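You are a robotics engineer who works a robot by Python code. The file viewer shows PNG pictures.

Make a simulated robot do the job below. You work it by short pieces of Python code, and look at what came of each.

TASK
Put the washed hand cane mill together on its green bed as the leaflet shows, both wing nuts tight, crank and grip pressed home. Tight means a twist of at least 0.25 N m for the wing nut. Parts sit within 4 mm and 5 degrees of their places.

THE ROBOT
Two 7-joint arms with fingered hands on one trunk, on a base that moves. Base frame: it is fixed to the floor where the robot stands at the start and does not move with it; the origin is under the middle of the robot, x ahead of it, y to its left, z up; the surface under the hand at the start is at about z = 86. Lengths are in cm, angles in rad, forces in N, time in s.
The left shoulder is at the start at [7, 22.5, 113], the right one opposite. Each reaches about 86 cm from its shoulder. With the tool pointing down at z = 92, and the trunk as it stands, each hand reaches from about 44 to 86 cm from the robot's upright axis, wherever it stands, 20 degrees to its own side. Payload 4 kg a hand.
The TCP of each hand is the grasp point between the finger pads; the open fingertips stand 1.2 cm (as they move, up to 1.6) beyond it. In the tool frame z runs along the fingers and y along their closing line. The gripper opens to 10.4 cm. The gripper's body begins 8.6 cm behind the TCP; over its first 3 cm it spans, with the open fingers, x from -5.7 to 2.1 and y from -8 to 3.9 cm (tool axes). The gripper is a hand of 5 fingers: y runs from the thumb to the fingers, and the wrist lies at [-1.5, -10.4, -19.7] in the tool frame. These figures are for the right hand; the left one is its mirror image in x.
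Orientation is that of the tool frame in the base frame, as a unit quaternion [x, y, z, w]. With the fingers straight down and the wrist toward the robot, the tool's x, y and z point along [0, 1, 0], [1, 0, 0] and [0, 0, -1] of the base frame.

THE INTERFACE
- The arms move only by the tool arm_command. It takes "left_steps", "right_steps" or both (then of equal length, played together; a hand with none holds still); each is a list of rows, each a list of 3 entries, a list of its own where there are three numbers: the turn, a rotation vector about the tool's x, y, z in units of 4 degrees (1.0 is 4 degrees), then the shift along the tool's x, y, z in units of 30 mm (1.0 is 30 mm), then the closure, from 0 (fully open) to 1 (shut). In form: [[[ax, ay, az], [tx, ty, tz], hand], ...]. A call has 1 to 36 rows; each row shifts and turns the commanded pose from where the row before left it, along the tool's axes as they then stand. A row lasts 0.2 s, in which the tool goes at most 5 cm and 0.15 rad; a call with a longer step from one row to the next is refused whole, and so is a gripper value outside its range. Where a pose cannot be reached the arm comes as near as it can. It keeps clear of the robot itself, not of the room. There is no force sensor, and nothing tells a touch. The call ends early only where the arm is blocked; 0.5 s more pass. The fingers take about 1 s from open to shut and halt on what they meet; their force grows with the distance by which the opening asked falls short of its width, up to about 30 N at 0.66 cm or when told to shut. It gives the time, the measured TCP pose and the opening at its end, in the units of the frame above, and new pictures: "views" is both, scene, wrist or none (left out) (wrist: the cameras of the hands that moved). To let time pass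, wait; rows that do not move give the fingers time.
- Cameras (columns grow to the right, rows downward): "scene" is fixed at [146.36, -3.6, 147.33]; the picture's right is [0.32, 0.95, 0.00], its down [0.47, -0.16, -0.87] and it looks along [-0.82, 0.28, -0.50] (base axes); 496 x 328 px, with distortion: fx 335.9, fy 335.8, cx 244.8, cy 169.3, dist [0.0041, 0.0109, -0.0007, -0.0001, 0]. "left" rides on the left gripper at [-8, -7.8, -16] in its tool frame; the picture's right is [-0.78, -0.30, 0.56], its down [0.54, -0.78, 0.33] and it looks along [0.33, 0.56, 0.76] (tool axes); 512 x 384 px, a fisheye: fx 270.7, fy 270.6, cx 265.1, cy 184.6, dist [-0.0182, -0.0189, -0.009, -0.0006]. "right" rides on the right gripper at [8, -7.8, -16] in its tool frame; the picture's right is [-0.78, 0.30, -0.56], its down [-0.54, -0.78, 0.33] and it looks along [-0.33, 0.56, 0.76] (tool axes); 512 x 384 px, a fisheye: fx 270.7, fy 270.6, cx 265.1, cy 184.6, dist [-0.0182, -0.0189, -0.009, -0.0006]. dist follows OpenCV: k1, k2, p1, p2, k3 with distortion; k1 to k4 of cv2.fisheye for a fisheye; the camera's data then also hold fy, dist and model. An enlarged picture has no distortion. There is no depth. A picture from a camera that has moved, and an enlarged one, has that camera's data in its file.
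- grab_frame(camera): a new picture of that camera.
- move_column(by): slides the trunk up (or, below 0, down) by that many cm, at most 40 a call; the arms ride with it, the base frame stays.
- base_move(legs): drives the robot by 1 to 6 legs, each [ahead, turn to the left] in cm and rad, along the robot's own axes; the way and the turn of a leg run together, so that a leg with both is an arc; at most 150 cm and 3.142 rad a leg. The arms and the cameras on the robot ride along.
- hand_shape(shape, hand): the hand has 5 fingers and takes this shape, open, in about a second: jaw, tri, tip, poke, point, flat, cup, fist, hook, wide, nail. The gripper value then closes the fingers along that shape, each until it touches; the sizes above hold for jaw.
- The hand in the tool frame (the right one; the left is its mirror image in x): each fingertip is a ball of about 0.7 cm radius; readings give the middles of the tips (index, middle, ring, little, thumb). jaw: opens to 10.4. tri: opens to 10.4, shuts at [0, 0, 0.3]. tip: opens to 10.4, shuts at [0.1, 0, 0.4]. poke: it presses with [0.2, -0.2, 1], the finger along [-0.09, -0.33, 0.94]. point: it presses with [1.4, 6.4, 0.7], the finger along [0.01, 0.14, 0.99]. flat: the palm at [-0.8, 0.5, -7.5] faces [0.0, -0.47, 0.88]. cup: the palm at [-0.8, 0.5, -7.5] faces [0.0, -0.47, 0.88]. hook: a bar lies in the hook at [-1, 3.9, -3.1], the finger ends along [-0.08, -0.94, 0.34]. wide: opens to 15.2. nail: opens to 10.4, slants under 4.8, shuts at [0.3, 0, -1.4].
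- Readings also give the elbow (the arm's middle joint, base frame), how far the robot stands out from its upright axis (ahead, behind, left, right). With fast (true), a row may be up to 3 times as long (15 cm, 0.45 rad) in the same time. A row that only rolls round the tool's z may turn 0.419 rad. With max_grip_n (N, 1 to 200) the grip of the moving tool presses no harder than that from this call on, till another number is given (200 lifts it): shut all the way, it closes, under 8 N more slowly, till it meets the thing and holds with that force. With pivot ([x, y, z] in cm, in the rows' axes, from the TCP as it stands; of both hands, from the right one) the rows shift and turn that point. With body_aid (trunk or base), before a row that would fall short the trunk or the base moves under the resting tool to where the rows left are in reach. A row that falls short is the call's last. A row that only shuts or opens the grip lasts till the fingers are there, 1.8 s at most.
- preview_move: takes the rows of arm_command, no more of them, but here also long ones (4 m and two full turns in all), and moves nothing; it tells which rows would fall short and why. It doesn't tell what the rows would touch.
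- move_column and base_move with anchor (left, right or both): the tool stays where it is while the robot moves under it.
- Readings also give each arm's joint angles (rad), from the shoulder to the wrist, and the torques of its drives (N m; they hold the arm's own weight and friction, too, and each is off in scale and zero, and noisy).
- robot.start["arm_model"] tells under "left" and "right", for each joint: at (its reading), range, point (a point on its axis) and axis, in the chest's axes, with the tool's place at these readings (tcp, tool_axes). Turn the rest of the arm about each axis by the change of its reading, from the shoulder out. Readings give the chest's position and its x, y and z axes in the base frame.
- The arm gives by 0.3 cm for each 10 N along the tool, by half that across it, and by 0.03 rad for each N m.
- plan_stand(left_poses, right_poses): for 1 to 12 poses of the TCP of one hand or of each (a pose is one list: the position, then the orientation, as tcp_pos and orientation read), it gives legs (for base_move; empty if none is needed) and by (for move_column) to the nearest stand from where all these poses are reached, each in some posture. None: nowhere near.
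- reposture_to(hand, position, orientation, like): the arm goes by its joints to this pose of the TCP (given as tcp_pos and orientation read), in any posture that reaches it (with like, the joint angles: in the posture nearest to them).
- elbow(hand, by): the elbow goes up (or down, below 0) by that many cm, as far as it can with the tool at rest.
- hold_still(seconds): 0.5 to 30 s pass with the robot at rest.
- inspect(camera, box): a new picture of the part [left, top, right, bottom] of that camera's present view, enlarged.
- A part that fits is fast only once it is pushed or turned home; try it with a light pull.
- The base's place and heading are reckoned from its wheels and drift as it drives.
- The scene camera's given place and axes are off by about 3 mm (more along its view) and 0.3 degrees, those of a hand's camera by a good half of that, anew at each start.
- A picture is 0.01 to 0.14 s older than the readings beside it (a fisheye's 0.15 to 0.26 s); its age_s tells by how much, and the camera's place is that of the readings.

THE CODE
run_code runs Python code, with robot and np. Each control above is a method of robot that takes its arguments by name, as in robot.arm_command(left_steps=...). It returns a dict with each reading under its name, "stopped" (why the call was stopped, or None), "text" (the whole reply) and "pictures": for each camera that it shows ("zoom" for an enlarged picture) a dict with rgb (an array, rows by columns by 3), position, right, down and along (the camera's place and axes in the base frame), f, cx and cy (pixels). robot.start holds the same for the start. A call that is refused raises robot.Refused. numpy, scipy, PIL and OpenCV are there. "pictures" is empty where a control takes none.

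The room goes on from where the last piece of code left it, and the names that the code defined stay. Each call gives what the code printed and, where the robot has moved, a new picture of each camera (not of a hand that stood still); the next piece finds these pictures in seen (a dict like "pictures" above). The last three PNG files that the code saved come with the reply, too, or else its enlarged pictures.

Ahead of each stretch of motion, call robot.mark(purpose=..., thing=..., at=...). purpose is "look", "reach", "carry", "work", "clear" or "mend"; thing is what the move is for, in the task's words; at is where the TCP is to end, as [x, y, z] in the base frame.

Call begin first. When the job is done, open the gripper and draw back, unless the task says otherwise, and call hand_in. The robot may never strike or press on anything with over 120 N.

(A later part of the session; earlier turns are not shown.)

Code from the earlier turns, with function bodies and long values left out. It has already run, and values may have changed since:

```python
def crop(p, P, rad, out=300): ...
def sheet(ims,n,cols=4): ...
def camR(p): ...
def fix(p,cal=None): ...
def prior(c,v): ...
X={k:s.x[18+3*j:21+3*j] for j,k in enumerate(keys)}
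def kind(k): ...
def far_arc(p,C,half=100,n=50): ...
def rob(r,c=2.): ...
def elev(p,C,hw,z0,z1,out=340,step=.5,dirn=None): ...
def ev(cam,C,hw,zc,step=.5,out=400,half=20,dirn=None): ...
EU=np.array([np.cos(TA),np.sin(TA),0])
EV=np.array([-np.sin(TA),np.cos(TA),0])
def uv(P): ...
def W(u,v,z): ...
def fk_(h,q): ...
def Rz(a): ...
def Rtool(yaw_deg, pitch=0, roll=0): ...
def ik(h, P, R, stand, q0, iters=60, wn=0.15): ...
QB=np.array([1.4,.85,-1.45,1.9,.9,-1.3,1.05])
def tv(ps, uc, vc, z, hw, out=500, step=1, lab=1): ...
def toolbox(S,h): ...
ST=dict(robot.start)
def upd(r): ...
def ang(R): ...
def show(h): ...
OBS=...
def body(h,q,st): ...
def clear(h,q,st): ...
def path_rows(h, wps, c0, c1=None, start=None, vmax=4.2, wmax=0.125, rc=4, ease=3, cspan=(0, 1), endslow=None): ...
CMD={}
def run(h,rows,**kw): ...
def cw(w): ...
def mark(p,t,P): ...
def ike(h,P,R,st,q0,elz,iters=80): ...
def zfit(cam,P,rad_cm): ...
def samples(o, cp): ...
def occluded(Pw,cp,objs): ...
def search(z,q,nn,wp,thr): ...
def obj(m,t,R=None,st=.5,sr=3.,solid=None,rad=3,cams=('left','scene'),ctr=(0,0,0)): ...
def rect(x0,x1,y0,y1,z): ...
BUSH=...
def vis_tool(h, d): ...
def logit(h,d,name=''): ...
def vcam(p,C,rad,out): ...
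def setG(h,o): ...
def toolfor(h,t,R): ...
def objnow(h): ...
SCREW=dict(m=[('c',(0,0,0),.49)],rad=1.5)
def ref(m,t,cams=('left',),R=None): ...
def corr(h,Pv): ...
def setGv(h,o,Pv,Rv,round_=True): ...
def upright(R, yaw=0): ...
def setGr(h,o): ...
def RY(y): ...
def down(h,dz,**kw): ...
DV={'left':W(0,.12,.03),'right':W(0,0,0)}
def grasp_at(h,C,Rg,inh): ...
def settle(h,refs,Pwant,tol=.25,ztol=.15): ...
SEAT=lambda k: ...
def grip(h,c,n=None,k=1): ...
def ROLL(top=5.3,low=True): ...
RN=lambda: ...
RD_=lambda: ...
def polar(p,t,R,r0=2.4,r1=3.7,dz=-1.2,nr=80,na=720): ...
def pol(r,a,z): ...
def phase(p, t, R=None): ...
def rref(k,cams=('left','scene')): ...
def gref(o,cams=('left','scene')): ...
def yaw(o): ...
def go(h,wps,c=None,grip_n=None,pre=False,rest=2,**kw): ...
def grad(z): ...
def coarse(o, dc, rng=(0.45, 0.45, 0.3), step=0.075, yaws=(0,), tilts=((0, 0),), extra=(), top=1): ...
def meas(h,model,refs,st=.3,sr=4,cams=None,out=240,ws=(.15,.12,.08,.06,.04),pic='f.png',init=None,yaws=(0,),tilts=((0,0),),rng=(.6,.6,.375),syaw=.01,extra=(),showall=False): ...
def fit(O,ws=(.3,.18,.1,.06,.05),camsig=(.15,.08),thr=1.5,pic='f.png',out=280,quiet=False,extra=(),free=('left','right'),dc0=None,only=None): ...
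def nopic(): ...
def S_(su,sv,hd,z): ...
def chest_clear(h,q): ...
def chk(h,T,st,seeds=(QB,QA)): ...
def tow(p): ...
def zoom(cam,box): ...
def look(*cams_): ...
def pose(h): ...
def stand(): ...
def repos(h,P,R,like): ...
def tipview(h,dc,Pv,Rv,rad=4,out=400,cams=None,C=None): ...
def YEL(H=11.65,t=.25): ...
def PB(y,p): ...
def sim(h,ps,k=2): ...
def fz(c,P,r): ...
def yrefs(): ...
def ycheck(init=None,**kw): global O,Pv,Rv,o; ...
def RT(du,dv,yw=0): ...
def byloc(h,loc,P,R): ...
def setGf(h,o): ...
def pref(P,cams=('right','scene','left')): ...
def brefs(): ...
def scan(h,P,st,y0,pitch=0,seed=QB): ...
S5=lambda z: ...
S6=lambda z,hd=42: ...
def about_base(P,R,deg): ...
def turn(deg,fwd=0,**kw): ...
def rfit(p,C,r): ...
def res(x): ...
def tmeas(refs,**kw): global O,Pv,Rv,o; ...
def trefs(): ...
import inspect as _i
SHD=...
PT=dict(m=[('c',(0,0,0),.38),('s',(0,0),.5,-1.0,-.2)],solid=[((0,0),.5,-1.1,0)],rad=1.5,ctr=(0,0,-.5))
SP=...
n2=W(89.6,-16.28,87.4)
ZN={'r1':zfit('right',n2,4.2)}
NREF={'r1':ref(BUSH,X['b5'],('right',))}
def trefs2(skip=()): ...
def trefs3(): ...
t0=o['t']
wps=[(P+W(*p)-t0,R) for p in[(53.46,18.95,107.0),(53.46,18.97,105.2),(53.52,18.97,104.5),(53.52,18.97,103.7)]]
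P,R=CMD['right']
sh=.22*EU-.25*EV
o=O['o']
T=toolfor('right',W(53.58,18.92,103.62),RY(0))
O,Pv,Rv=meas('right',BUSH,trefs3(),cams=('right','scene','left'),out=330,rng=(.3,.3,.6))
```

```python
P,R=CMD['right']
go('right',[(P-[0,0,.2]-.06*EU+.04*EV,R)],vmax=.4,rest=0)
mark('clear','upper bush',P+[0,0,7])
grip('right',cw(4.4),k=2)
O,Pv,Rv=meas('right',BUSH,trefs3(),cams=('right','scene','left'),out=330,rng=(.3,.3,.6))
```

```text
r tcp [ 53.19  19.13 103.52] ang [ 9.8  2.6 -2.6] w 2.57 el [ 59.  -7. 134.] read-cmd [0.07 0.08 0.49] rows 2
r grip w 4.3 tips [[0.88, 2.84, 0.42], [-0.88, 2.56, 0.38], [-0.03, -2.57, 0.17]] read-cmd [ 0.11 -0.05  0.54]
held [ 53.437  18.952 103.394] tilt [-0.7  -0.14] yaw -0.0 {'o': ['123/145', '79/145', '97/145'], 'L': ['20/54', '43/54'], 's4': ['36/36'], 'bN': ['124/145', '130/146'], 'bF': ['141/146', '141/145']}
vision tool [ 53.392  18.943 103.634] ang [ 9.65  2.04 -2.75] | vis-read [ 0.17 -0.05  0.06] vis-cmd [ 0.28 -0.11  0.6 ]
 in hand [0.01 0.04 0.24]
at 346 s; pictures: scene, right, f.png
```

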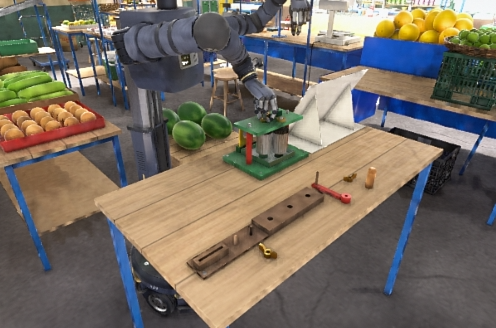

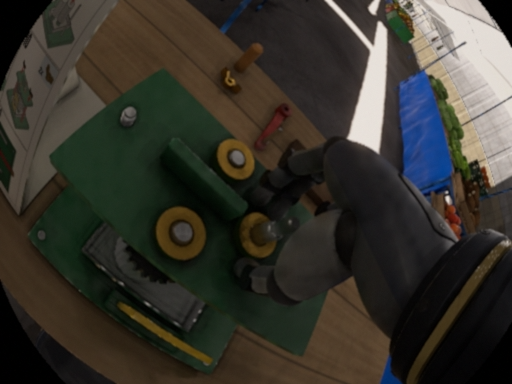

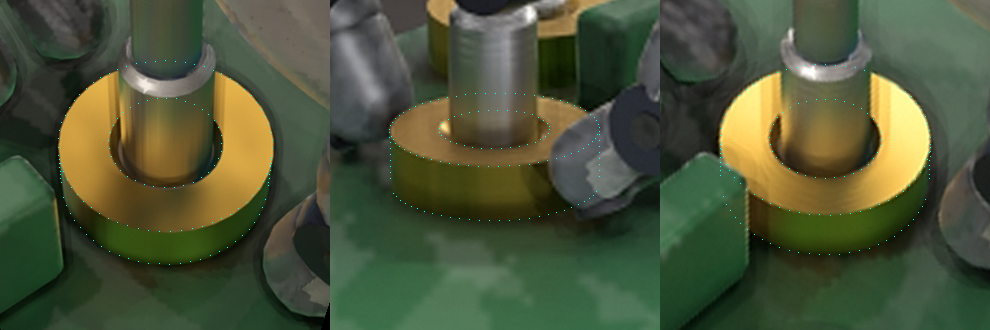

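```python
P,R=CMD['right']
go('right',[(P+[0,0,7.5],R)])
look('scene','left','right')
n1=W(83.72,30.86,87.4)
ZN['s2']=zfit('scene',n2,3.2); ZN['l2']=zfit('left',n2,4); ZN['s1']=zfit('scene',n1,3.2); ZN['r11']=zfit('right',n1,4);ZN['l1']=zfit('left',n1,4)
sheet([crop(fix(ZN[k]),c,3.8,480) for k,c in[('r1',n2),('s2',n2),('l2',n2),('s1',n1),('r11',n1),('l1',n1)]],'a.png',3)
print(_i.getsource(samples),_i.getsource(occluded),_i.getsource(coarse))
```

```text
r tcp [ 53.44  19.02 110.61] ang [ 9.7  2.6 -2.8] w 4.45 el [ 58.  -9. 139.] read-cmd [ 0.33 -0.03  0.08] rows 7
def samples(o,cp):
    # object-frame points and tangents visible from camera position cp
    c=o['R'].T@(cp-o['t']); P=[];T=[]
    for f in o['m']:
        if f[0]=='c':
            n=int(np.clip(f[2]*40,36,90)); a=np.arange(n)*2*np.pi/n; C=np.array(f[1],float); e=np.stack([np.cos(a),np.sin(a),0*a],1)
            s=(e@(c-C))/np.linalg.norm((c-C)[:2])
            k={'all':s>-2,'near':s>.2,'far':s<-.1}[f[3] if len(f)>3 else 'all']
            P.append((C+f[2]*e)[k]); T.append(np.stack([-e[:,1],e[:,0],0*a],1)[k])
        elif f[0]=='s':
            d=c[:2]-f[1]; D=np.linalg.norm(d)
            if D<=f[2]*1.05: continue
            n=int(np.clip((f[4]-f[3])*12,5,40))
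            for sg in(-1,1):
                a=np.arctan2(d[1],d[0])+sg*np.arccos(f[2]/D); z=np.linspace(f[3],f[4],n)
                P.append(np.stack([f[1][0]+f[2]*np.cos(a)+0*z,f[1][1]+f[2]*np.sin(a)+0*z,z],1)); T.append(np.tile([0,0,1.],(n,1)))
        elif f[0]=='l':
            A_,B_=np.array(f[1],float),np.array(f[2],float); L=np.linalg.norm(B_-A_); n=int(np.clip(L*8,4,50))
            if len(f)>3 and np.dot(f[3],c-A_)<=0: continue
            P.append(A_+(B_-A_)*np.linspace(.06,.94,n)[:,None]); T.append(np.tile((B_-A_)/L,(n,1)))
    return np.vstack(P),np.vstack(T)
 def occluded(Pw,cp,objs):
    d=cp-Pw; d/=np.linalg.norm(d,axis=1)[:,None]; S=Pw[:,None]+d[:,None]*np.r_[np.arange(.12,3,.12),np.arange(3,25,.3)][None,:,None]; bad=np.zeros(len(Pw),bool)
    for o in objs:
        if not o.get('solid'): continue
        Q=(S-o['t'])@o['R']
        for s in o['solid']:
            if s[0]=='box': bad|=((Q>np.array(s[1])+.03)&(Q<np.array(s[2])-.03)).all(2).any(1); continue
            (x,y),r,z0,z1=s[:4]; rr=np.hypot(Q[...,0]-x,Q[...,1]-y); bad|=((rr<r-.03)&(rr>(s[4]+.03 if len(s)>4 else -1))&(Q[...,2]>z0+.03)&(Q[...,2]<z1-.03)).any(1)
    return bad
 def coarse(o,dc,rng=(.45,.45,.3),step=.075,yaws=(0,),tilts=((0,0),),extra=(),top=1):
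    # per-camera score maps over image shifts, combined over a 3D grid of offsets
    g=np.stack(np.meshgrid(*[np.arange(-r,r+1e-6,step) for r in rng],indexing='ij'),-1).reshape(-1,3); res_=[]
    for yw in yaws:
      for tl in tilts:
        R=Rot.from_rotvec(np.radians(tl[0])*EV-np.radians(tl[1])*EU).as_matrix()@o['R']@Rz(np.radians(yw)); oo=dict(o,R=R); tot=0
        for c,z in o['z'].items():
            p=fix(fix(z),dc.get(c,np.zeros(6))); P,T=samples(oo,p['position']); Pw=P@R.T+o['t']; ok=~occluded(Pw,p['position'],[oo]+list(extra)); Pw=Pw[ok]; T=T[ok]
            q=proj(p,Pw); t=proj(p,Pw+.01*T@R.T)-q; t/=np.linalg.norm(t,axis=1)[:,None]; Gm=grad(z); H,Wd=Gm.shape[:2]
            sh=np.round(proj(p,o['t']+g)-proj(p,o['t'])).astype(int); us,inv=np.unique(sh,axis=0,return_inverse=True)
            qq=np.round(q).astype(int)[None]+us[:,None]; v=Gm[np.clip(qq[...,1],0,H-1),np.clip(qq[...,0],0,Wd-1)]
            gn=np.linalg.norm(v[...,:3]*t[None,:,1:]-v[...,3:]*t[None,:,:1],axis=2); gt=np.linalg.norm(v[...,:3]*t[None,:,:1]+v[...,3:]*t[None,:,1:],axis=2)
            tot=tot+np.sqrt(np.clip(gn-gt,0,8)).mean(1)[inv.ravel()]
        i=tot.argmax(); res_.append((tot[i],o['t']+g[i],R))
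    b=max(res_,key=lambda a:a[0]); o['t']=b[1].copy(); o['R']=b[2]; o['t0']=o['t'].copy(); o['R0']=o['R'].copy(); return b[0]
at 348 s; pictures: scene, right, a.png
```

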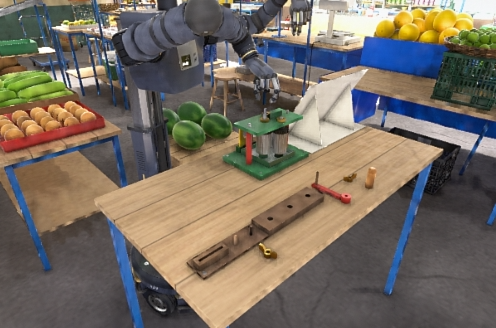

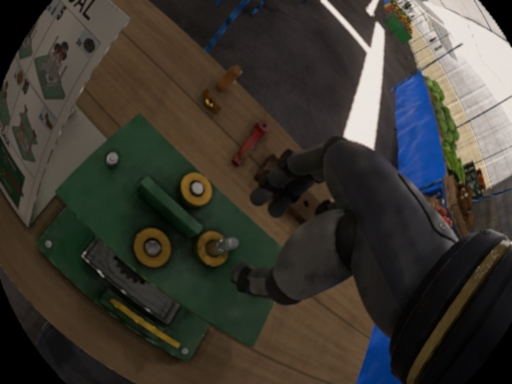

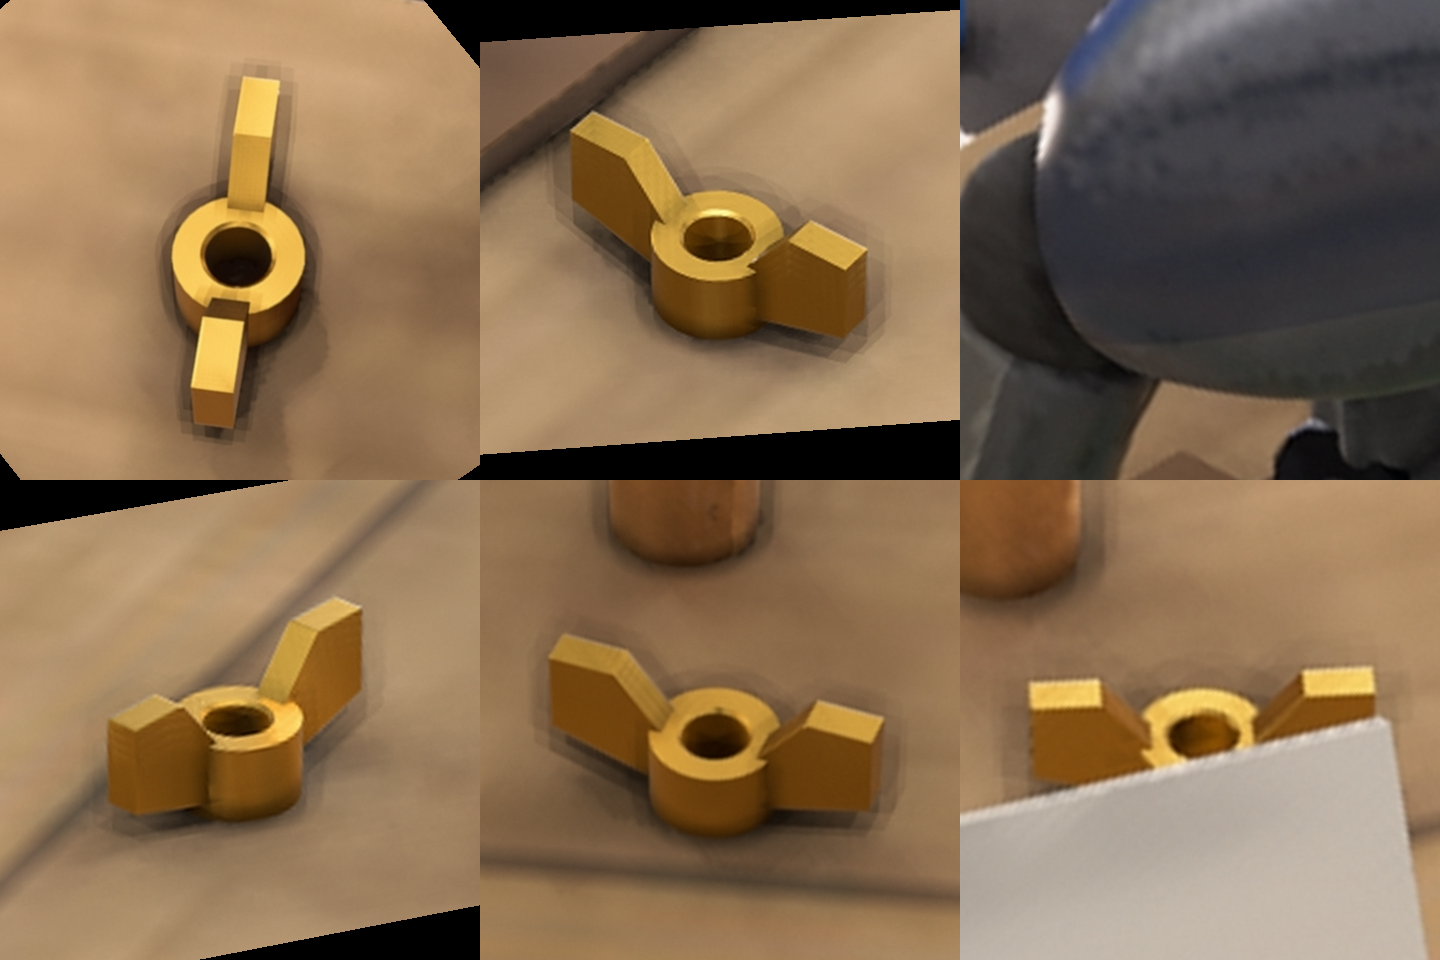

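```python
va=vcam(fix(ZN['r1']),n2,3.8,480); vb=vcam(fix(ZN['s2']),n2,3.8,480)
def tri2(a,b):
    A=np.zeros((3,3));B=np.zeros(3)
    for p,q in((va,a),(vb,b)):
        d=np.array(p['along'])+(q[0]-p['cx'])/p['f']*np.array(p['right'])+(q[1]-p['cy'])/p['f']*np.array(p['down']); d/=np.linalg.norm(d); M=np.eye(3)-np.outer(d,d); A+=M;B+=M@p['position']
    return np.linalg.solve(A,B)
for a,b in[((239,254),(236,235)),((243,77),(387,250)),((280,79),(367,268)),((273,137),(310,238)),((235,134),(330,221)),((202,317),(168,138)),((244,320),(146,156)),((236,392),(91,128)),((192,389),(111,111)),((234,428),(92,190))]:
    print(uv(tri2(a,b)))
```

```text
[ 89.425 -16.26   87.331]
[ 92.103 -15.738  88.296]
[ 92.166 -16.321  88.352]
[ 91.059 -16.419  88.361]
[ 91.005 -15.84   88.301]
[ 87.807 -16.064  88.305]
[ 87.87  -16.668  88.366]
[ 86.772 -16.782  88.381]
[ 86.693 -16.185  88.308]
[ 86.73  -16.755  86.996]
at 348 s; pictures: none, as the robot has not moved
```

```python
def nutm():
    m=[('c',(0,0,0),1.05),('c',(0,0,0),.6),('c',(0,0,-1.28),1.04,'near'),('s',(0,0),1.05,-1.2,-.1)]; so=[((0,0),1.05,-1.3,0,.55)]
    for sx in(1,-1):
        for sy in(.3,-.3):
            m+=[('l',(1.6*sx,sy,1),(2.7*sx,sy,1)),('l',(2.7*sx,sy,1),(2.7*sx,sy,-.33)),('l',(1.6*sx,sy,1),(.85*sx,sy,.05)),('l',(2.7*sx,sy,-.33),(1.05*sx,sy,-1.05),(0,sy,0))]
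        m+=[('l',(2.7*sx,-.3,1),(2.7*sx,.3,1)),('l',(1.6*sx,-.3,1),(1.6*sx,.3,1))]
        for a,b,z0,z1 in[(1.6,2.7,-.33,1),(1.2,2.1,-.6,.45),(.9,1.5,-.85,.1)]: so.append(('box',(min(a*sx,b*sx),-.3,z0),(max(a*sx,b*sx),.3,z1)))
    return dict(m=m,solid=so,rad=3.4,ctr=(0,0,-.2))
NUT=nutm()
o2=obj(NUT,W(89.45,-16.26,87.38),RY(4.8),st=(.3,.3,.03),sr=(.1,.1,5),cams=('right','scene')); o2['z']={'right':ZN['r1'],'scene':ZN['s2']}
dc=fit({'n2':o2,'b':NREF['r1']},camsig=(.25,.15),pic='g.png',out=400,only=['n2'])
o1=obj(NUT,W(83.72,30.86,87.38),RY(100),st=(.3,.3,.03),sr=(.1,.1,5),cams=('right','scene')); o1['z']={'right':ZN['r11'],'scene':ZN['s1']}
coarse(o1,{},(.4,.4,.01),yaws=np.arange(-20,21,4))
dc=fit({'n1':o1,'L':ref(PT,SP['L'],('right',)),'bF':ref(BUSH,W(57.25,23.63,103.4),('right',))},camsig=(.25,.15),pic='f.png',out=400,only=['n1'])
X['n1'],X['n2']=o1['t'].copy(),o2['t'].copy()
print(robot.start['arm_model']['right'])
print(ST.keys()); print(ST['right_torques'] if 'right_torques' in ST else [ (k,ST[k]) for k in ST if 'torq' in k])
```

```text
n2 [ 89.525 -16.239  87.414] tilt [-0.04  0.06] yaw 4.77 {'right': '202/259', 'scene': '200/250'}
b {'right': '136/146'}  cam right [ 0.07  0.   -0.22] [ 0.09 -0.15 -0.01]
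n1 [83.661 30.829 87.401] tilt [ 0.   -0.06] yaw 75.25 {'right': '169/252', 'scene': '174/233'}
L {'right': '44/54'} bF {'right': '132/145'}  cam right [-0.02 -0.08 -0.02] [ 0.28 -0.07 -0.02]
{'at': [1.97257, 0.17977, -1.19328, 1.12626, -1.93487, 1.75667, -2.27521], 'range': [[-1.15192, 2.96706], [-0.40143, 2.56563], [-2.56563, 2.56563], [0.03491, 2.51327], [-2.86234, 2.86234], [-2.00713, 2.00713], [-3.00197, 3.00197]], 'point': [[6.98, -15.52, 0.0], [6.98, -22.52, 0.0], [15.94, -24.29, 3.81], [36.88, -26.6, 13.51], [42.45, -20.28, 19.12], [50.82, -4.5, 30.31], [54.13, -4.49, 25.91]], 'axis': [[0.0, -1.0, -0.0002], [0.3912, 0.0002, -0.9203], [0.9055, -0.1789, 0.3849], [-0.4243, -0.3628, 0.8297], [0.3973, 0.7487, 0.5306], [-0.6092, 0.6476, -0.4577], [0.6011, 0.0006, -0.7992]], 'slides': [False, False, False, False, False, False, False], 'tcp': [61.25, -2.98, 10.58], 'tool_axes': [[-0.0004, 1.0, 0.0005], [1.0, 0.0004, -0.0009], [-0.0009, 0.0005, -1.0]]}
dict_keys(['stopped', 'text', 'clock', 'left_tcp_pos', 'left_orientation', 'left_grip_width', 'left_shape', 'left_fingertips', 'left_joint angles', 'left_joint torques', 'left_elbow', 'right_tcp_pos', 'right_orientation', 'right_grip_width', 'right_shape', 'right_fingertips', 'right_joint angles', 'right_joint torques', 'right_elbow', 'trunk travel left (down, up)', 'robot x, y, heading', 'stands out', 'chest position', 'chest axes', 'pictures', 'arm_model', "left joints allow a turn about the tool's z of", 'left hand out of reach, approached as far as the arm can', "right joints allow a turn about the tool's z of"])
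[('left_joint torques', [9.09, 3.13, 6.63, -0.91, 0.25, 0.78, -0.08]), ('right_joint torques', [15.23, 0.25, 4.0, 1.28, -0.59, -0.46, -0.1])]
at 348 s; pictures: g.png, f.png
```

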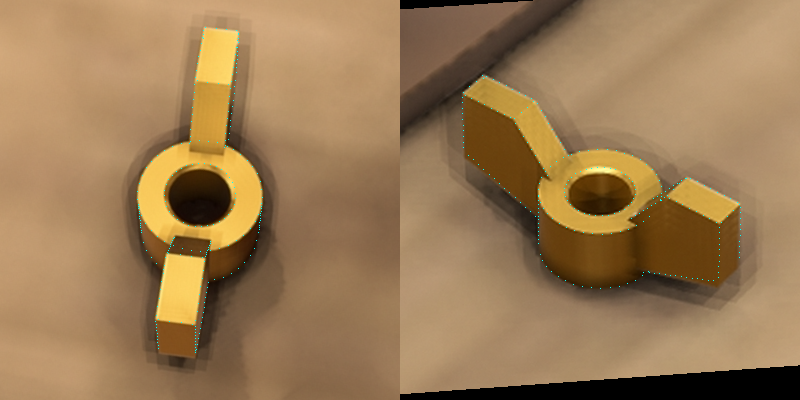

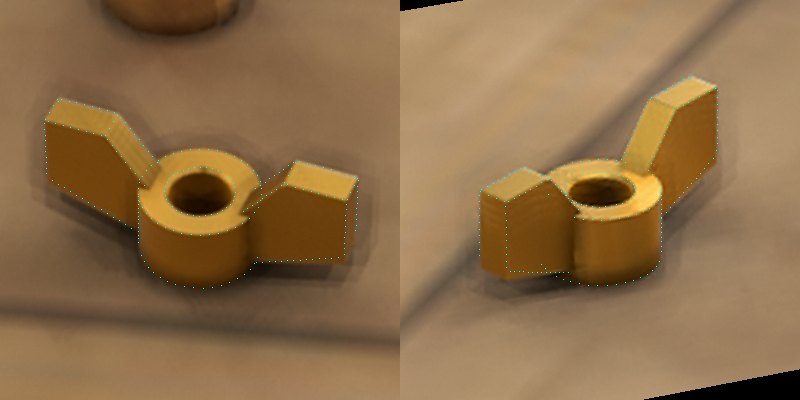

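```python
print(ST['stands out'],ST['trunk travel left (down, up)'],ST["right joints allow a turn about the tool's z of"])
print(OBS)
qn=np.array(ST['right_joint angles'])
for fw,hd,z in[(0,22,128),(0,22,118),(6,22,128),(9,22,128),(0,42,128),(0,42,118),(5,42,128),(-8,22,128),(0,10,128),(0,22,138)]:
    st=S_(11.86+fw*np.cos(np.radians(hd)),4.37+fw*np.sin(np.radians(hd)),hd,z); print('fw',fw,'heading',hd,'z',z)
    chk('right',[('n2',(89.5,-16.24,87.2),95),('n2',(89.5,-16.24,87.2),-85),('n1',(83.66,30.83,87.2),-22)],st,(QB,))
    print('  R',scan('right',(53.55,11.52,104.5),st,110),scan('right',(53.55,11.52,104.5),st,0,seed=qn),' L',scan('right',(53.55,31.52,104.5),st,60))
```

```text
[50.2, 27.0, 61.2, 36.4] [-77.6, 16.4] [1.222, -4.538]
{'postR': ((53.53, 11.53), 103.6, 0.5), 'postL': ((53.53, 31.53), 103.6, 0.5), 'D': ((53.5, 19), 107.3, 0.7), 'N': ((49.85, 23.7), 103.7, 0.7), 'F': ((57.2, 23.7), 103.7, 0.7), 'grip': ((90.1, 32.1), 93.6, 1.3)}
fw 0 heading 22 z 128
n2 95  | e7.8 mg0.40(j4) postR 31 ch27 el[ 56 -24 117]
n2 -85  | e0.5 mg0.17(j4) postR 20 ch23 el[ 58 -11 117]
n1 -22  | e7.9 mg0.22(j2) D 2 ch19 el[ 52   5 117]
  R [(-40, 7), (270, 7)] [(-40, 7), (270, 7)]  L [(-40, 2), (200, 6)]
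fw 0 heading 22 z 118
n2 95  | e3.9 mg0.08(j4) postR 25 ch27 el[ 59 -20 113]
n2 -85  | e0.0 mg0.33(j6) postR 24 ch26 el[ 59 -18 112]
n1 -22  | e5.1 mg0.21(j2) D 1 ch20 el[ 53   6 111]
  R [(-60, 7), (220, 6)] [(-60, 7), (220, 6)]  L [(-40, 2), (180, 6)]
fw 6 heading 22 z 128
n2 95  | e1.8 mg0.32(j4) postR 28 ch27 el[ 61 -22 116]
n2 -85  | e0.0 mg0.38(j6) postR 27 ch26 el[ 62 -21 116]
n1 -22  | e0.6 mg0.10(j2) D 3 ch17 el[ 55  10 116]
  R [(90, 4), (290, 7)] [(-20, 7), (0, 4)]  L [(-40, 2), (220, 6)]
fw 9 heading 22 z 128
n2 95  | e0.0 mg0.52(j4) postR 28 ch28 el[ 62 -25 115]
n2 -85  | e0.0 mg0.35(j6) postR 28 ch28 el[ 63 -23 117]
n1 -22  | e0.0 mg0.27(j2) grip 5 ch18 el[ 60   6 114]
  R [(110, 4), (300, 7)] [(0, 4), (0, 4)]  L [(-30, 2), (230, 6)]
fw 0 heading 42 z 128
n2 95  | e4.8 mg0.00(j4) postR 24 ch30 el[ 63 -15 118]
n2 -85  | e0.0 mg0.49(j6) postR 26 ch31 el[ 62 -19 119]
n1 -22  | e0.0 mg0.62(j4) grip 5 ch22 el[ 59   7 115]
  R [(100, 4), (290, 7)] [(0, 4), (0, 4)]  L [(-50, 7), (230, 6)]
fw 0 heading 42 z 118
n2 95  | e0.0 mg0.33(j4) postR 22 ch32 el[ 62 -21 111]
n2 -85  | e0.0 mg0.31(j6) postR 23 ch32 el[ 62 -22 114]
n1 -22  | e0.0 mg0.48(j6) grip 5 ch25 el[ 62   5 111]
  R [(100, 4), (230, 6)] [(0, 4), (0, 4)]  L [(-60, 7), (210, 6)]
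fw 5 heading 42 z 128
n2 95  | e0.0 mg0.27(j4) postR 23 ch31 el[ 64 -18 117]
n2 -85  | e0.0 mg0.51(j6) postR 25 ch32 el[ 64 -21 121]
n1 -22  | e0.0 mg0.52(j6) grip 5 ch23 el[ 65   4 114]
  R [(110, 4), (110, 4)] [(0, 4), (0, 4)]  L [(-30, 7), (280, 7)]
fw -8 heading 22 z 128
n2 95  | e14.6 mg0.00(j4) postR 28 ch25 el[ 51 -19 120]
n2 -85  | e10.2 mg0.00(j4) postR 19 ch23 el[ 50 -10 118]
n1 -22  | e16.5 mg0.26(j2) D -0 ch19 el[ 45   1 117]
  R [(-70, 7), (210, 6)] [(-70, 7), (210, 6)]  L [(-30, 2), (150, 2)]
fw 0 heading 10 z 128
n2 95  | e10.6 mg0.00(j4) postR 28 ch23 el[ 54 -20 119]
n2 -85  | e6.0 mg0.00(j4) postR 19 ch21 el[ 53 -10 118]
n1 -22  | e23.9 mg0.18(j2) postR 5 ch18 el[ 50  -2 116]
  R [(-60, 7), (260, 7)] [(-60, 7), (260, 7)]  L [(0, 2), (150, 2)]
fw 0 heading 22 z 138
n2 95  | e12.8 mg0.40(j4) postR 34 ch26 el[ 55 -24 123]
n2 -85  | e5.7 mg0.00(j4) postR 21 ch21 el[ 56  -9 123]
n1 -22  | e12.0 mg0.25(j2) D 4 ch17 el[ 50   3 122]
  R [(10, 6), (270, 7)] [(-40, 7), (270, 7)]  L [(-50, 2), (190, 2)]
at 348 s; pictures: none, as the robot has not moved
```

```python
P,R=CMD['right']
DV['right']=W(.15,-.15,.15)-W(0,0,0)
Rg=Rtool(4.8-90); Tg=grasp_at('right',X['n2'],Rg,(0,.1,-.1))
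st=stand(); chk('right',[('n2',uv(Tg),-85.2)],(*st[:3],121),(QB,))
wps=[(W(62,7,110),Rtool(-5)),(Tg+[0,0,11],Rg)]
ps=go('right',wps,c=cw(3.6),pre=True); sim('right',ps)
mark('reach','wing nut',Tg)
go('right',wps,c=cw(3.6),rest=0)
def column(by,**kw):
    z0=stand()[3]; r=upd(robot.move_column(by=by,**kw))
    for h in('left','right'):
        if kw.get('anchor')!=h: CMD[h]=(CMD[h][0]+[0,0,by],CMD[h][1])
    print('chest',z0,'->',stand()[3],'read-cmd',uv(pose('right')[0]-CMD['right'][0]).round(2),r['stopped']); return r
column(-7); show('right')
O,Pv,Rv=meas('right',NUT,{},init=(X['n2'],RY(4.8)),st=.01,sr=.3,cams=('right','scene'),out=400,rng=(.45,.45,.3))
print(ST['right_fingertips'])
```

```text
n2 -85.2  | e0.0 mg0.37(j6) postR 23 ch26 el[ 59 -17 113]
20 every row is in reach
min margin (np.float64(0.29), np.int64(4), array([ 59.,  10., 110.])) min clearance ('D', np.float64(8.5), array([ 54.,  18., 111.])) end q [ 1.52  0.57 -1.91  0.69  1.24 -1.59  2.05] el [ 60. -18. 126.]
r tcp [ 89.32 -16.16  98.36] ang [-85.5   0.    0.1] w 3.54 el [ 59. -18. 126.] read-cmd [-0.05 -0.17  0.2 ] rows 18
chest 127.86 -> 120.81 read-cmd [-0.08 -0.29  0.29] None
right tcp [ 89.287 -16.275  91.45 ] ang [-85.5    0.11  -0.02] w 3.54 q [ 1.56  0.57 -2.01  0.7   1.33 -1.56  2.06] el [ 60. -18. 120.] chest 120.91 t 352.9
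held [ 89.56  -16.33   87.422] tilt [-0.16  0.07] yaw 4.8 {'o': ['199/255', '152/250']}
vision tool [ 89.282 -16.311  91.351] ang [-85.3    0.05  -0.03] | vis-read [-0.   -0.04 -0.1 ] vis-cmd [-0.08 -0.32  0.19]
 in hand [0.27 0.04 3.93]
[[0.95, 2.48, 0.37], [-0.88, 2.55, 0.46], [-2.53, -0.69, -5.42], [-3.7, -0.87, -6.2], [-0.01, -2.56, 0.27]]
at 353 s; pictures: scene, right, left, f.png
```

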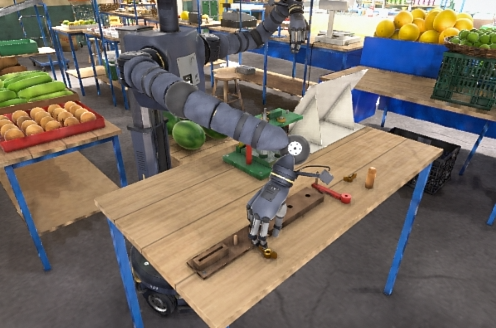

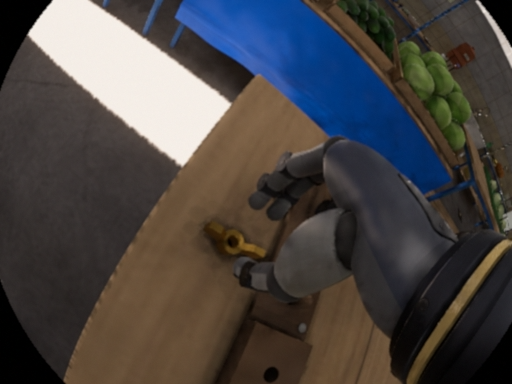

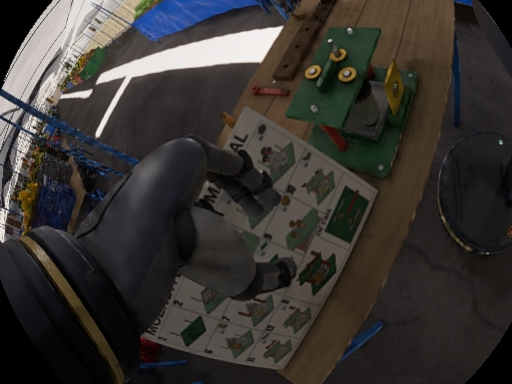

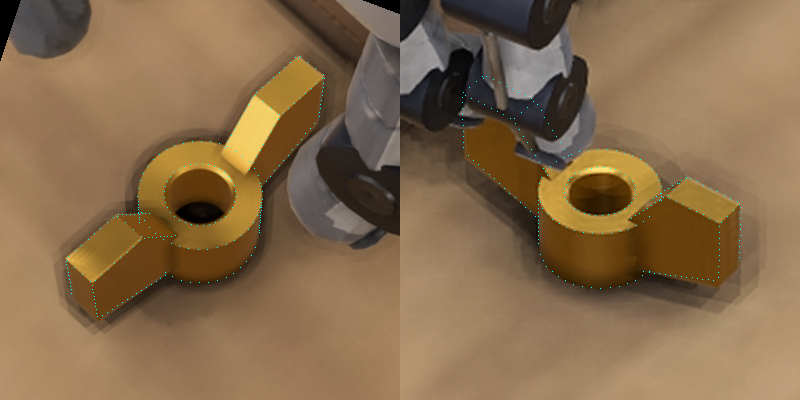

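```python
P,R=CMD['right']; d=Rv.T@(O['o']['t']-Pv)-np.array([0,.1,-.08])
T=P+R@d
go('right',[(T+[0,0,1.5],R),(T,R)],c=cw(3.2),vmax=2,endslow=.6)
O,Pv,Rv=meas('right',NUT,{},init=(X['n2'],RY(4.8)),st=.01,sr=.3,cams=('right',),out=400,rng=(.45,.45,.3))
print(ST['right_fingertips'])
```

```text
r tcp [ 89.57 -15.96  87.45] ang [-85.5   0.1  -0. ] w 3.08 el [ 60. -16. 117.] read-cmd [-0.06 -0.06  0.3 ] rows 8
held [ 89.426 -16.275  87.189] tilt [-0.07 -0.1 ] yaw 4.8 {'o': ['170/252']}
vision tool [ 89.491 -16.059  87.259] ang [-85.46   0.08  -0.07] | vis-read [-0.08 -0.09 -0.19] vis-cmd [-0.14 -0.15  0.1 ]
 in hand [-0.08  0.21  0.07]
[[0.91, 2.35, 0.32], [-0.85, 2.31, 0.39], [-2.53, -0.69, -5.42], [-3.7, -0.87, -6.2], [0.01, -2.34, 0.28]]
at 355 s; pictures: scene, right, f.png
```

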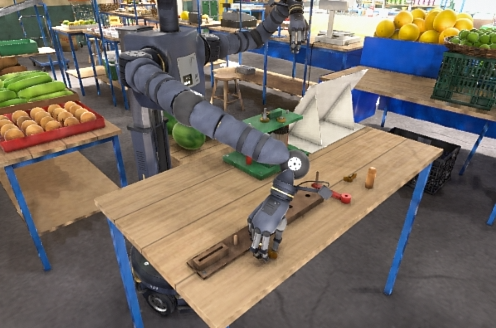

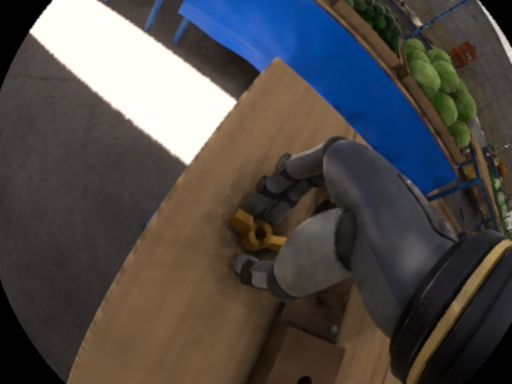

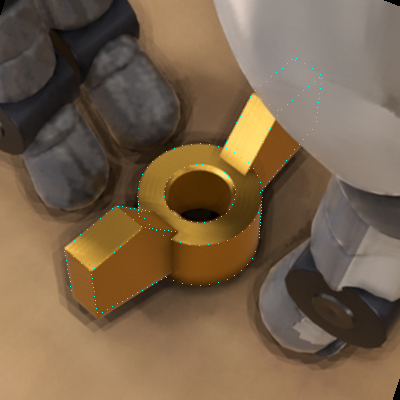

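```python
P,R=CMD['right']; T=P+R@np.array([-.05,.1,.17])
go('right',[(T,R)],c=cw(2.8),rest=0)
grip('right',1,12,k=2)
O,Pv,Rv=meas('right',NUT,{},init=(X['n2'],RY(4.8)),st=.2,sr=3,syaw=5,cams=('right',),out=400,rng=(.45,.45,.3),yaws=(-6,-3,0,3,6))
setGf('right',O['o'])
# where can the stroke at the right post start?
st=stand()
print(scan('right',(53.55,11.52,104.8),st,100))
for y in(-40,-20,0,60,90,110,125,140,160,180,200): chk('right',[('R',(53.55,11.52,104.4),y)],st,(QB,))
```

```text
r tcp [ 89.66 -16.3   87.28] ang [-85.5   0.1   0.1] w 2.98 el [ 59. -16. 117.] read-cmd [ 0.07 -0.29  0.3 ] rows 1
r grip w 1.42 tips [[0.89, 1.03, 0.34], [-0.88, 1.39, 0.37], [0.06, -1.59, 0.32]] read-cmd [ 0.08 -0.26  0.29]
held [ 89.543 -15.99   87.414] tilt [-0.15 -0.67] yaw 6.6 {'o': ['153/251']}
vision tool [ 89.677 -16.284  87.271] ang [-85.46   0.13   0.08] | vis-read [ 0.01 -0.01  0.  ] vis-cmd [ 0.09 -0.28  0.29]
 in hand [-0.11 -0.3  -0.14]
[(-60, 7), (230, 6)]
R -40  | e0.0 mg0.26(j7) D 5 ch16 el[ 53  -8 140]
R -20  | e0.0 mg0.30(j4) D 6 ch14 el[ 56 -12 137]
R 0  | e0.0 mg0.19(j4) postR 6 ch13 el[ 57 -16 133]
R 60  | e0.0 mg0.14(j4) postR 6 ch14 el[ 57 -28 120]
R 90  | e0.0 mg0.29(j4) postR 6 ch15 el[ 56 -29 119]
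R 110  | e0.0 mg0.43(j4) postR 6 ch18 el[ 56 -28 118]
R 125  | e0.0 mg0.53(j4) postR 6 ch20 el[ 57 -26 117]
R 140  | e0.0 mg0.59(j6) D 6 ch23 el[ 58 -24 117]
R 160  | e0.0 mg0.44(j6) D 6 ch26 el[ 59 -21 118]
R 180  | e0.0 mg0.31(j6) D 5 ch26 el[ 60 -18 121]
R 200  | e0.0 mg0.20(j6) D 4 ch25 el[ 60 -14 124]
at 357 s; pictures: scene, right, f.png
```

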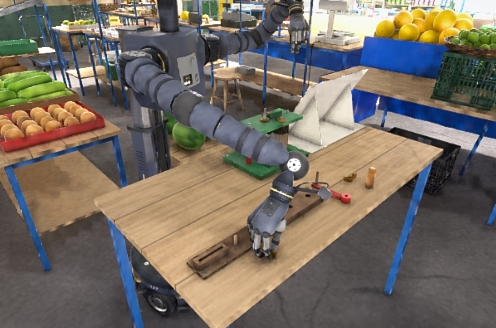

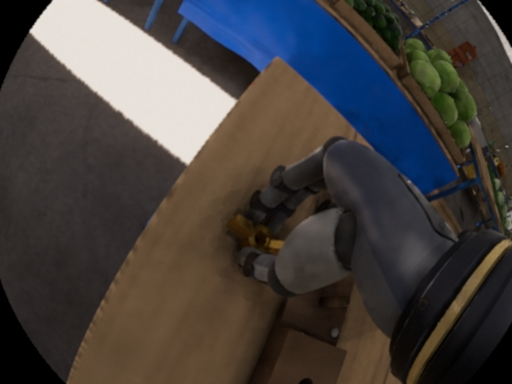

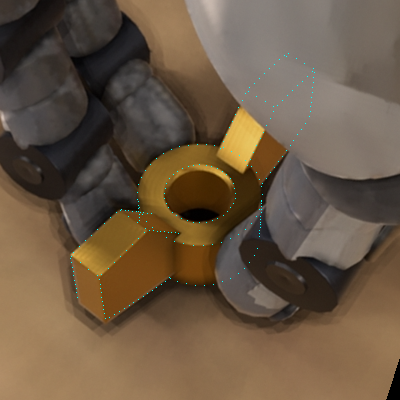

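```python
DV['right']=W(.25,-.08,.2)-W(0,0,0)
Rp=Rtool(110); Tp=grasp_at('right',SP['R']+[0,0,1.3+.5],Rp,(-.05,-.15,-.1))
mark('carry','wing nut',Tp)
column(8)
P,R=CMD['right']
wps=[(W(76,-6,106),Rtool(-15)),(W(60,6,110),Rtool(75)),(Tp+[0,0,3],Rp),(Tp,Rp)]
ps=go('right',wps,pre=True,wmax=.14); sim('right',ps)
go('right',wps,endslow=.6,wmax=.14)
def nrefs(): return {'L':ref(PT,SP['L'],('left',)),'s4':ref(SCREW,X['s4'],('left',)),'bN':ref(BUSH,W(49.87,23.61,103.4),('left','right')),'s3':ref(SCREW,X['s3'],('left','right')),'D':obj(SHD,SP['D'],st=.1,sr=.2,cams=('left','right','scene'))}
O,Pv,Rv=meas('right',NUT,nrefs(),cams=('right','scene','left'),showall=True,syaw=5,yaws=(-6,-3,0,3,6),tilts=[(0,0),(4,0),(-4,0),(0,4),(0,-4)],out=300)
print(ST['right_fingertips'])
```

```text
chest 120.81 -> 128.9 read-cmd [-0.02 -0.23  0.23] None
30 every row is in reach
min margin (np.float64(0.32), np.int64(4), array([ 65.,   2., 109.])) min clearance ('postR', np.float64(6.9), array([ 53.,  12., 105.])) end q [ 1.59  0.9  -1.73  2.09  1.78 -0.84 -0.45] el [ 57. -28. 129.]
r tcp [ 53.37  11.65 105.29] ang [109.7   0.    0.1] w 1.24 el [ 56. -28. 133.] read-cmd [ 0.17 -0.07  0.18] rows 31
held [ 53.827  11.826 105.359] tilt [-0.53  0.97] yaw -161.1 {'o': ['117/251', '92/241', '81/252'], 'L': ['33/54'], 's4': ['36/36'], 'bN': ['129/145', '137/146'], 's3': ['36/36', '36/36'], 'D': ['94/130', '30/130', '73/130']}
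vision tool [ 53.431  11.689 105.448] ang [109.82   0.07   0.12] | vis-read [0.06 0.03 0.16] vis-cmd [ 0.23 -0.03  0.34]
 in hand [-0.42 -0.01  0.09]
[[0.81, 0.84, 0.43], [-0.92, 1.34, 0.39], [-2.46, -0.52, -6.63], [-3.64, -0.63, -7.01], [0.06, -1.59, 0.32]]
at 365 s; pictures: scene, right, left, f.png
```

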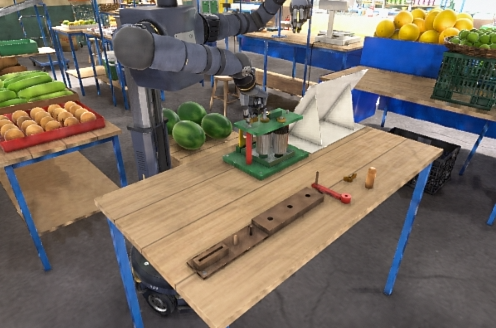

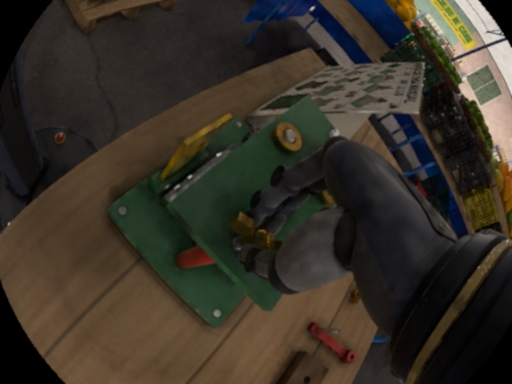

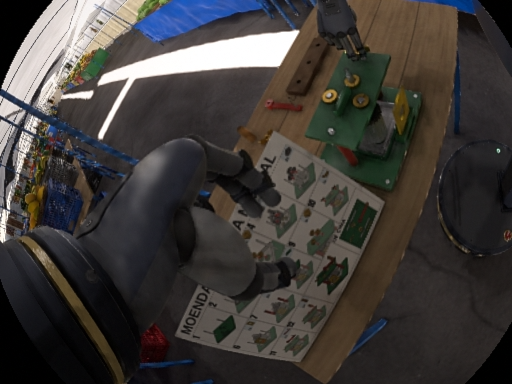

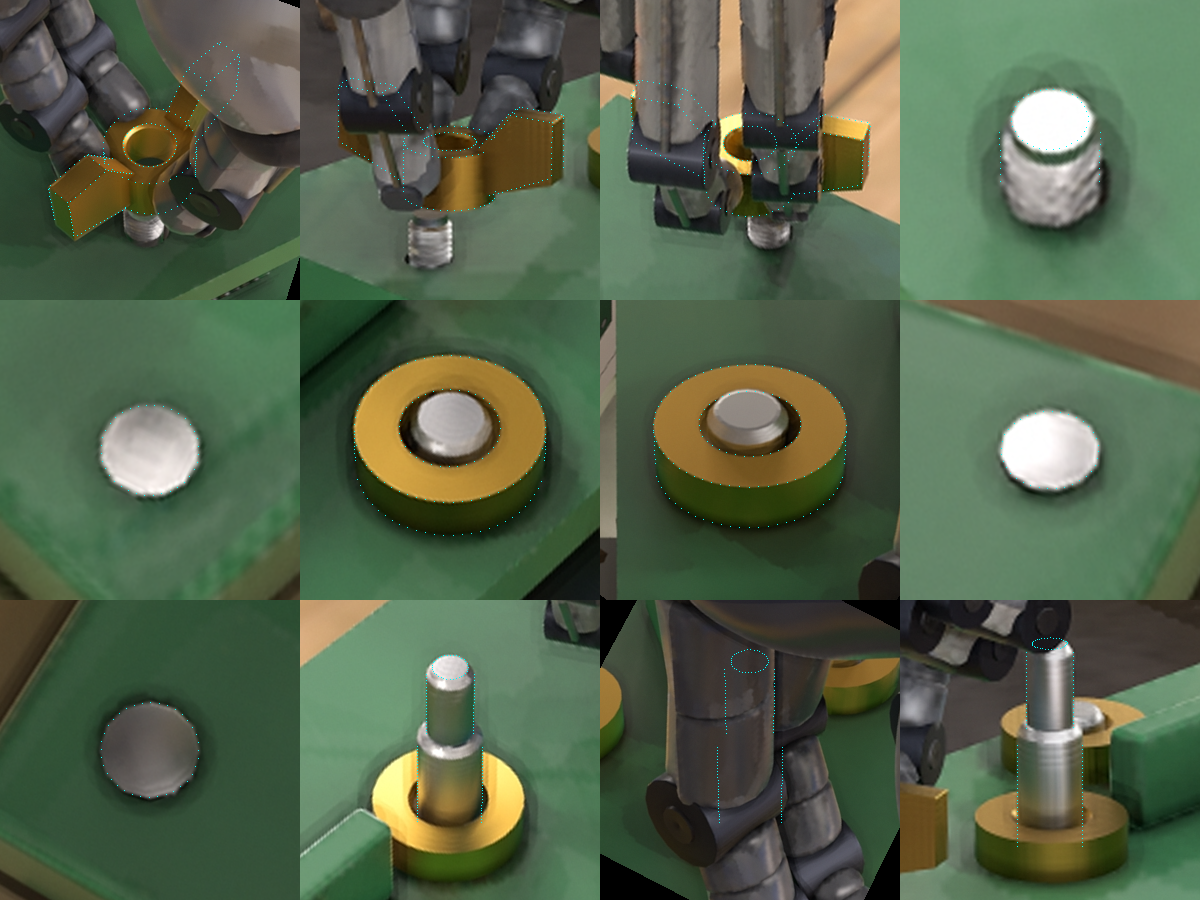

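```python
o=O['o']; setGf('right',o)
T=toolfor('right',W(53.5,11.49,105.05),RY(yaw(o)))
go('right',[T],vmax=.5)
def nrefs(): return {'L':ref(PT,SP['L'],('left',)),'s4':ref(SCREW,X['s4'],('left',)),'bN':ref(BUSH,W(49.87,23.61,103.4),('left','right')),'s3':ref(SCREW,X['s3'],('left','right'))}
O,Pv,Rv=meas('right',NUT,nrefs(),cams=('right','scene','left'),syaw=5,out=400,rng=(.3,.3,.3))
print(ST['right_fingertips'],ST['right_joint torques'])
```

```text
r tcp [ 52.91  11.45 105.05] ang [109.6  -0.4   0.8] w 1.25 el [ 56. -29. 133.] read-cmd [0.03 0.06 0.25] rows 5
held [ 53.49   11.464 105.07 ] tilt [-0.    0.54] yaw -161.0 {'o': ['117/251', '87/241', '80/252'], 'L': ['34/54'], 's4': ['36/36'], 'bN': ['132/145', '139/146'], 's3': ['36/36', '36/36']}
vision tool [ 52.852  11.322 105.149] ang [109.69  -0.34   0.87] | vis-read [-0.05 -0.13  0.1 ] vis-cmd [-0.02 -0.07  0.34]
 in hand [-0.65 -0.08  0.08]
[[0.81, 0.84, 0.43], [-0.92, 1.34, 0.39], [-2.46, -0.52, -6.63], [-3.64, -0.63, -7.01], [-0.05, -1.53, 0.27]] [14.14, -1.62, 4.91, 2.38, 0.31, 0.73, -0.05]
at 366 s; pictures: scene, right, f.png
```

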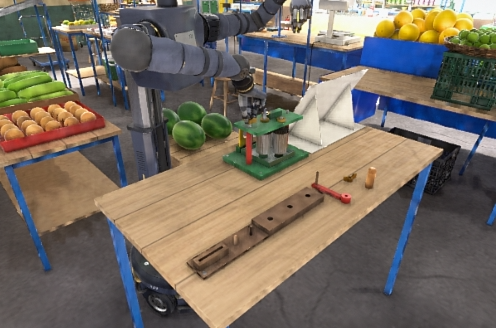

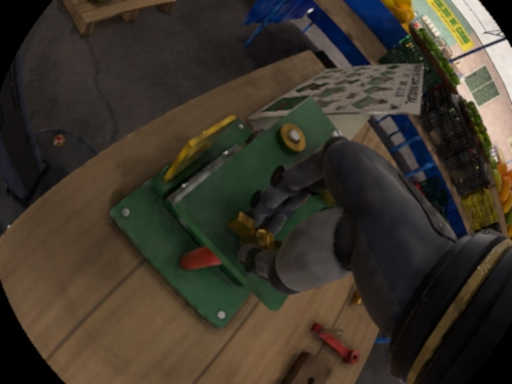

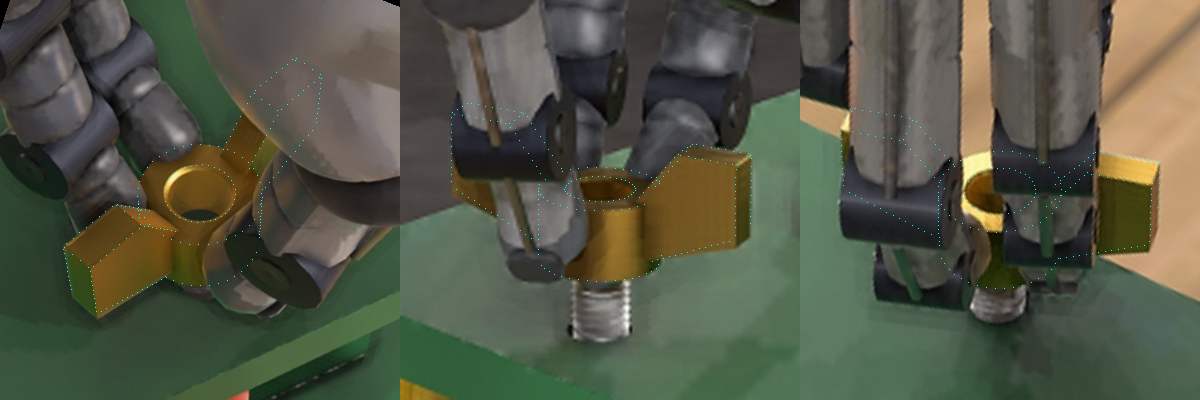

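```python
o=O['o']; P,R=CMD['right']; t0=o['t']; setGf('right',o)
wps=[(P+W(53.56,11.53,104.95)-t0,R),(P+W(53.56,11.53,104.5)-t0,R)]
mark('carry','wing nut',wps[-1][0])
go('right',wps,vmax=.25,rc=.1)
O,Pv,Rv=meas('right',NUT,nrefs(),cams=('right','scene','left'),syaw=5,out=400,rng=(.3,.3,.45),tilts=[(0,0),(4,0),(-4,0),(0,4),(0,-4)])
print(ST['right_fingertips'],ST['right_joint torques'])
```

```text
r tcp [ 52.88  11.36 104.35] ang [109.6  -0.4   0.7] w 1.37 el [ 56. -28. 133.] read-cmd [-0.06 -0.1   0.12] rows 7
held [ 53.551  11.542 104.519] tilt [0.62 1.86] yaw -160.2 {'o': ['123/249', '90/242', '83/252'], 'L': ['35/54'], 's4': ['36/36'], 'bN': ['131/145', '138/146'], 's3': ['36/36', '36/36']}
vision tool [ 52.978  11.452 104.45 ] ang [109.65  -0.3    0.79] | vis-read [0.1  0.09 0.1 ] vis-cmd [ 0.04 -0.01  0.22]
 in hand [-0.57 -0.11 -0.07]
[[0.81, 0.84, 0.43], [-1.06, 1.32, 0.45], [-2.46, -0.52, -6.63], [-3.64, -0.63, -7.01], [-0.07, -1.57, 0.19]] [14.15, -2.11, 5.19, 1.93, 0.02, 1.08, -0.17]
at 367 s; pictures: scene, right, f.png
```

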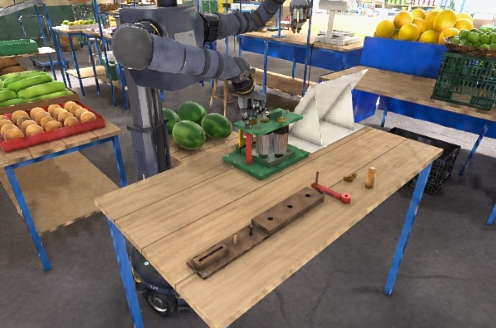

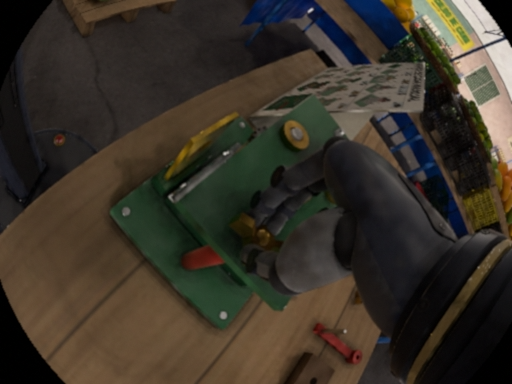

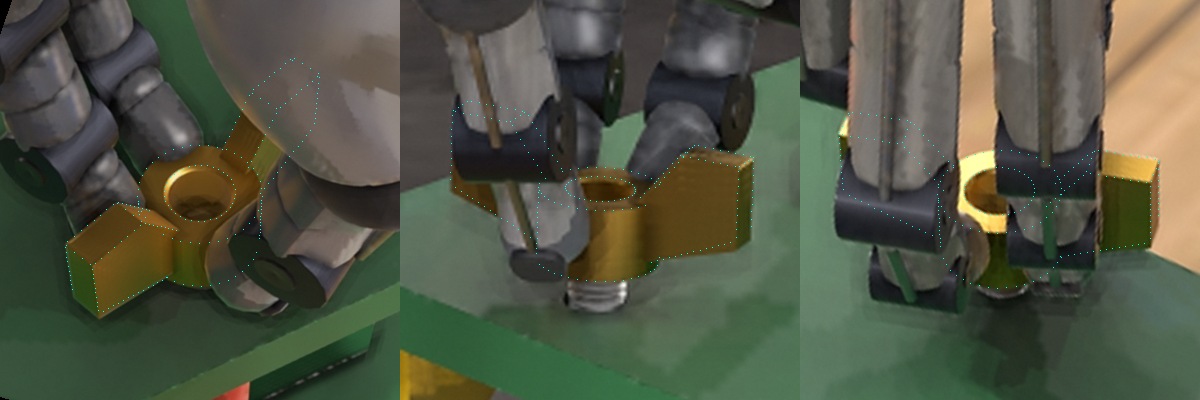

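```python
o=O['o']; P,R=CMD['right']; inh=np.array([-.57,-.11,0])
def twist(h,deg,inh,dz=0,drift=np.zeros(3),n=None):
    P,R=CMD[h]; C=P+R@inh; n=n or max(2,int(abs(deg)/10)); w=[]
    for f in np.linspace(0,1,n+1)[1:]:
        Rn=Rz(np.radians(deg*f))@R; w.append((C+f*np.array(drift)+[0,0,dz*f]-Rn@inh,Rn))
    return w
wps=twist('right',-150,inh,dz=-.12,drift=-.12*EU+.06*EV); wps=[(p-[0,0,.1],r) for p,r in wps]
ps=go('right',wps,pre=True,wmax=.14); sim('right',ps)
mark('work','wing nut',wps[-1][0])
go('right',wps,wmax=.14)
O,Pv,Rv=meas('right',NUT,nrefs(),cams=('right','scene','left'),syaw=8,out=400,init=(W(53.55,11.52,104.4),RY(-160.2-150)),rng=(.15,.15,.45),yaws=np.arange(-4,25,4))
print(ST['right_fingertips'],ST['right_joint torques'])
```

```text
24 every row is in reach
min margin (np.float64(0.0), np.int64(6), array([ 54.,  12., 104.])) min clearance ('D', np.float64(4.4), array([ 54.,  12., 104.])) end q [ 1.62  0.29 -1.79  2.05  1.32 -2.    2.83] el [ 59.  -9. 130.]
r tcp [ 53.87  11.93 104.25] ang [-40.1   1.3  -0.6] w 1.26 el [ 58.  -7. 136.] read-cmd [ 0.02 -0.04  0.24] rows 24
held [ 53.5    11.508 104.352] tilt [-0.1  -0.03] yaw 68.0 {'o': ['114/248', '94/245', '101/251'], 'L': ['38/54'], 's4': ['36/36'], 'bN': ['132/145', '126/143'], 's3': ['36/36', '6/36']}
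vision tool [ 53.996  11.811 104.296] ang [-39.9    1.98  -0.73] | vis-read [ 0.12 -0.12  0.05] vis-cmd [ 0.15 -0.17  0.28]
 in hand [-0.55 -0.18 -0.07]
[[0.78, 0.6, 0.26], [-0.87, 1.39, 0.37], [-2.46, -0.52, -6.63], [-3.64, -0.63, -7.01], [0.11, -1.48, 0.18]] [13.79, -0.8, 3.0, 2.62, 0.39, -0.43, -0.17]
at 373 s; pictures: scene, right, f.png
```

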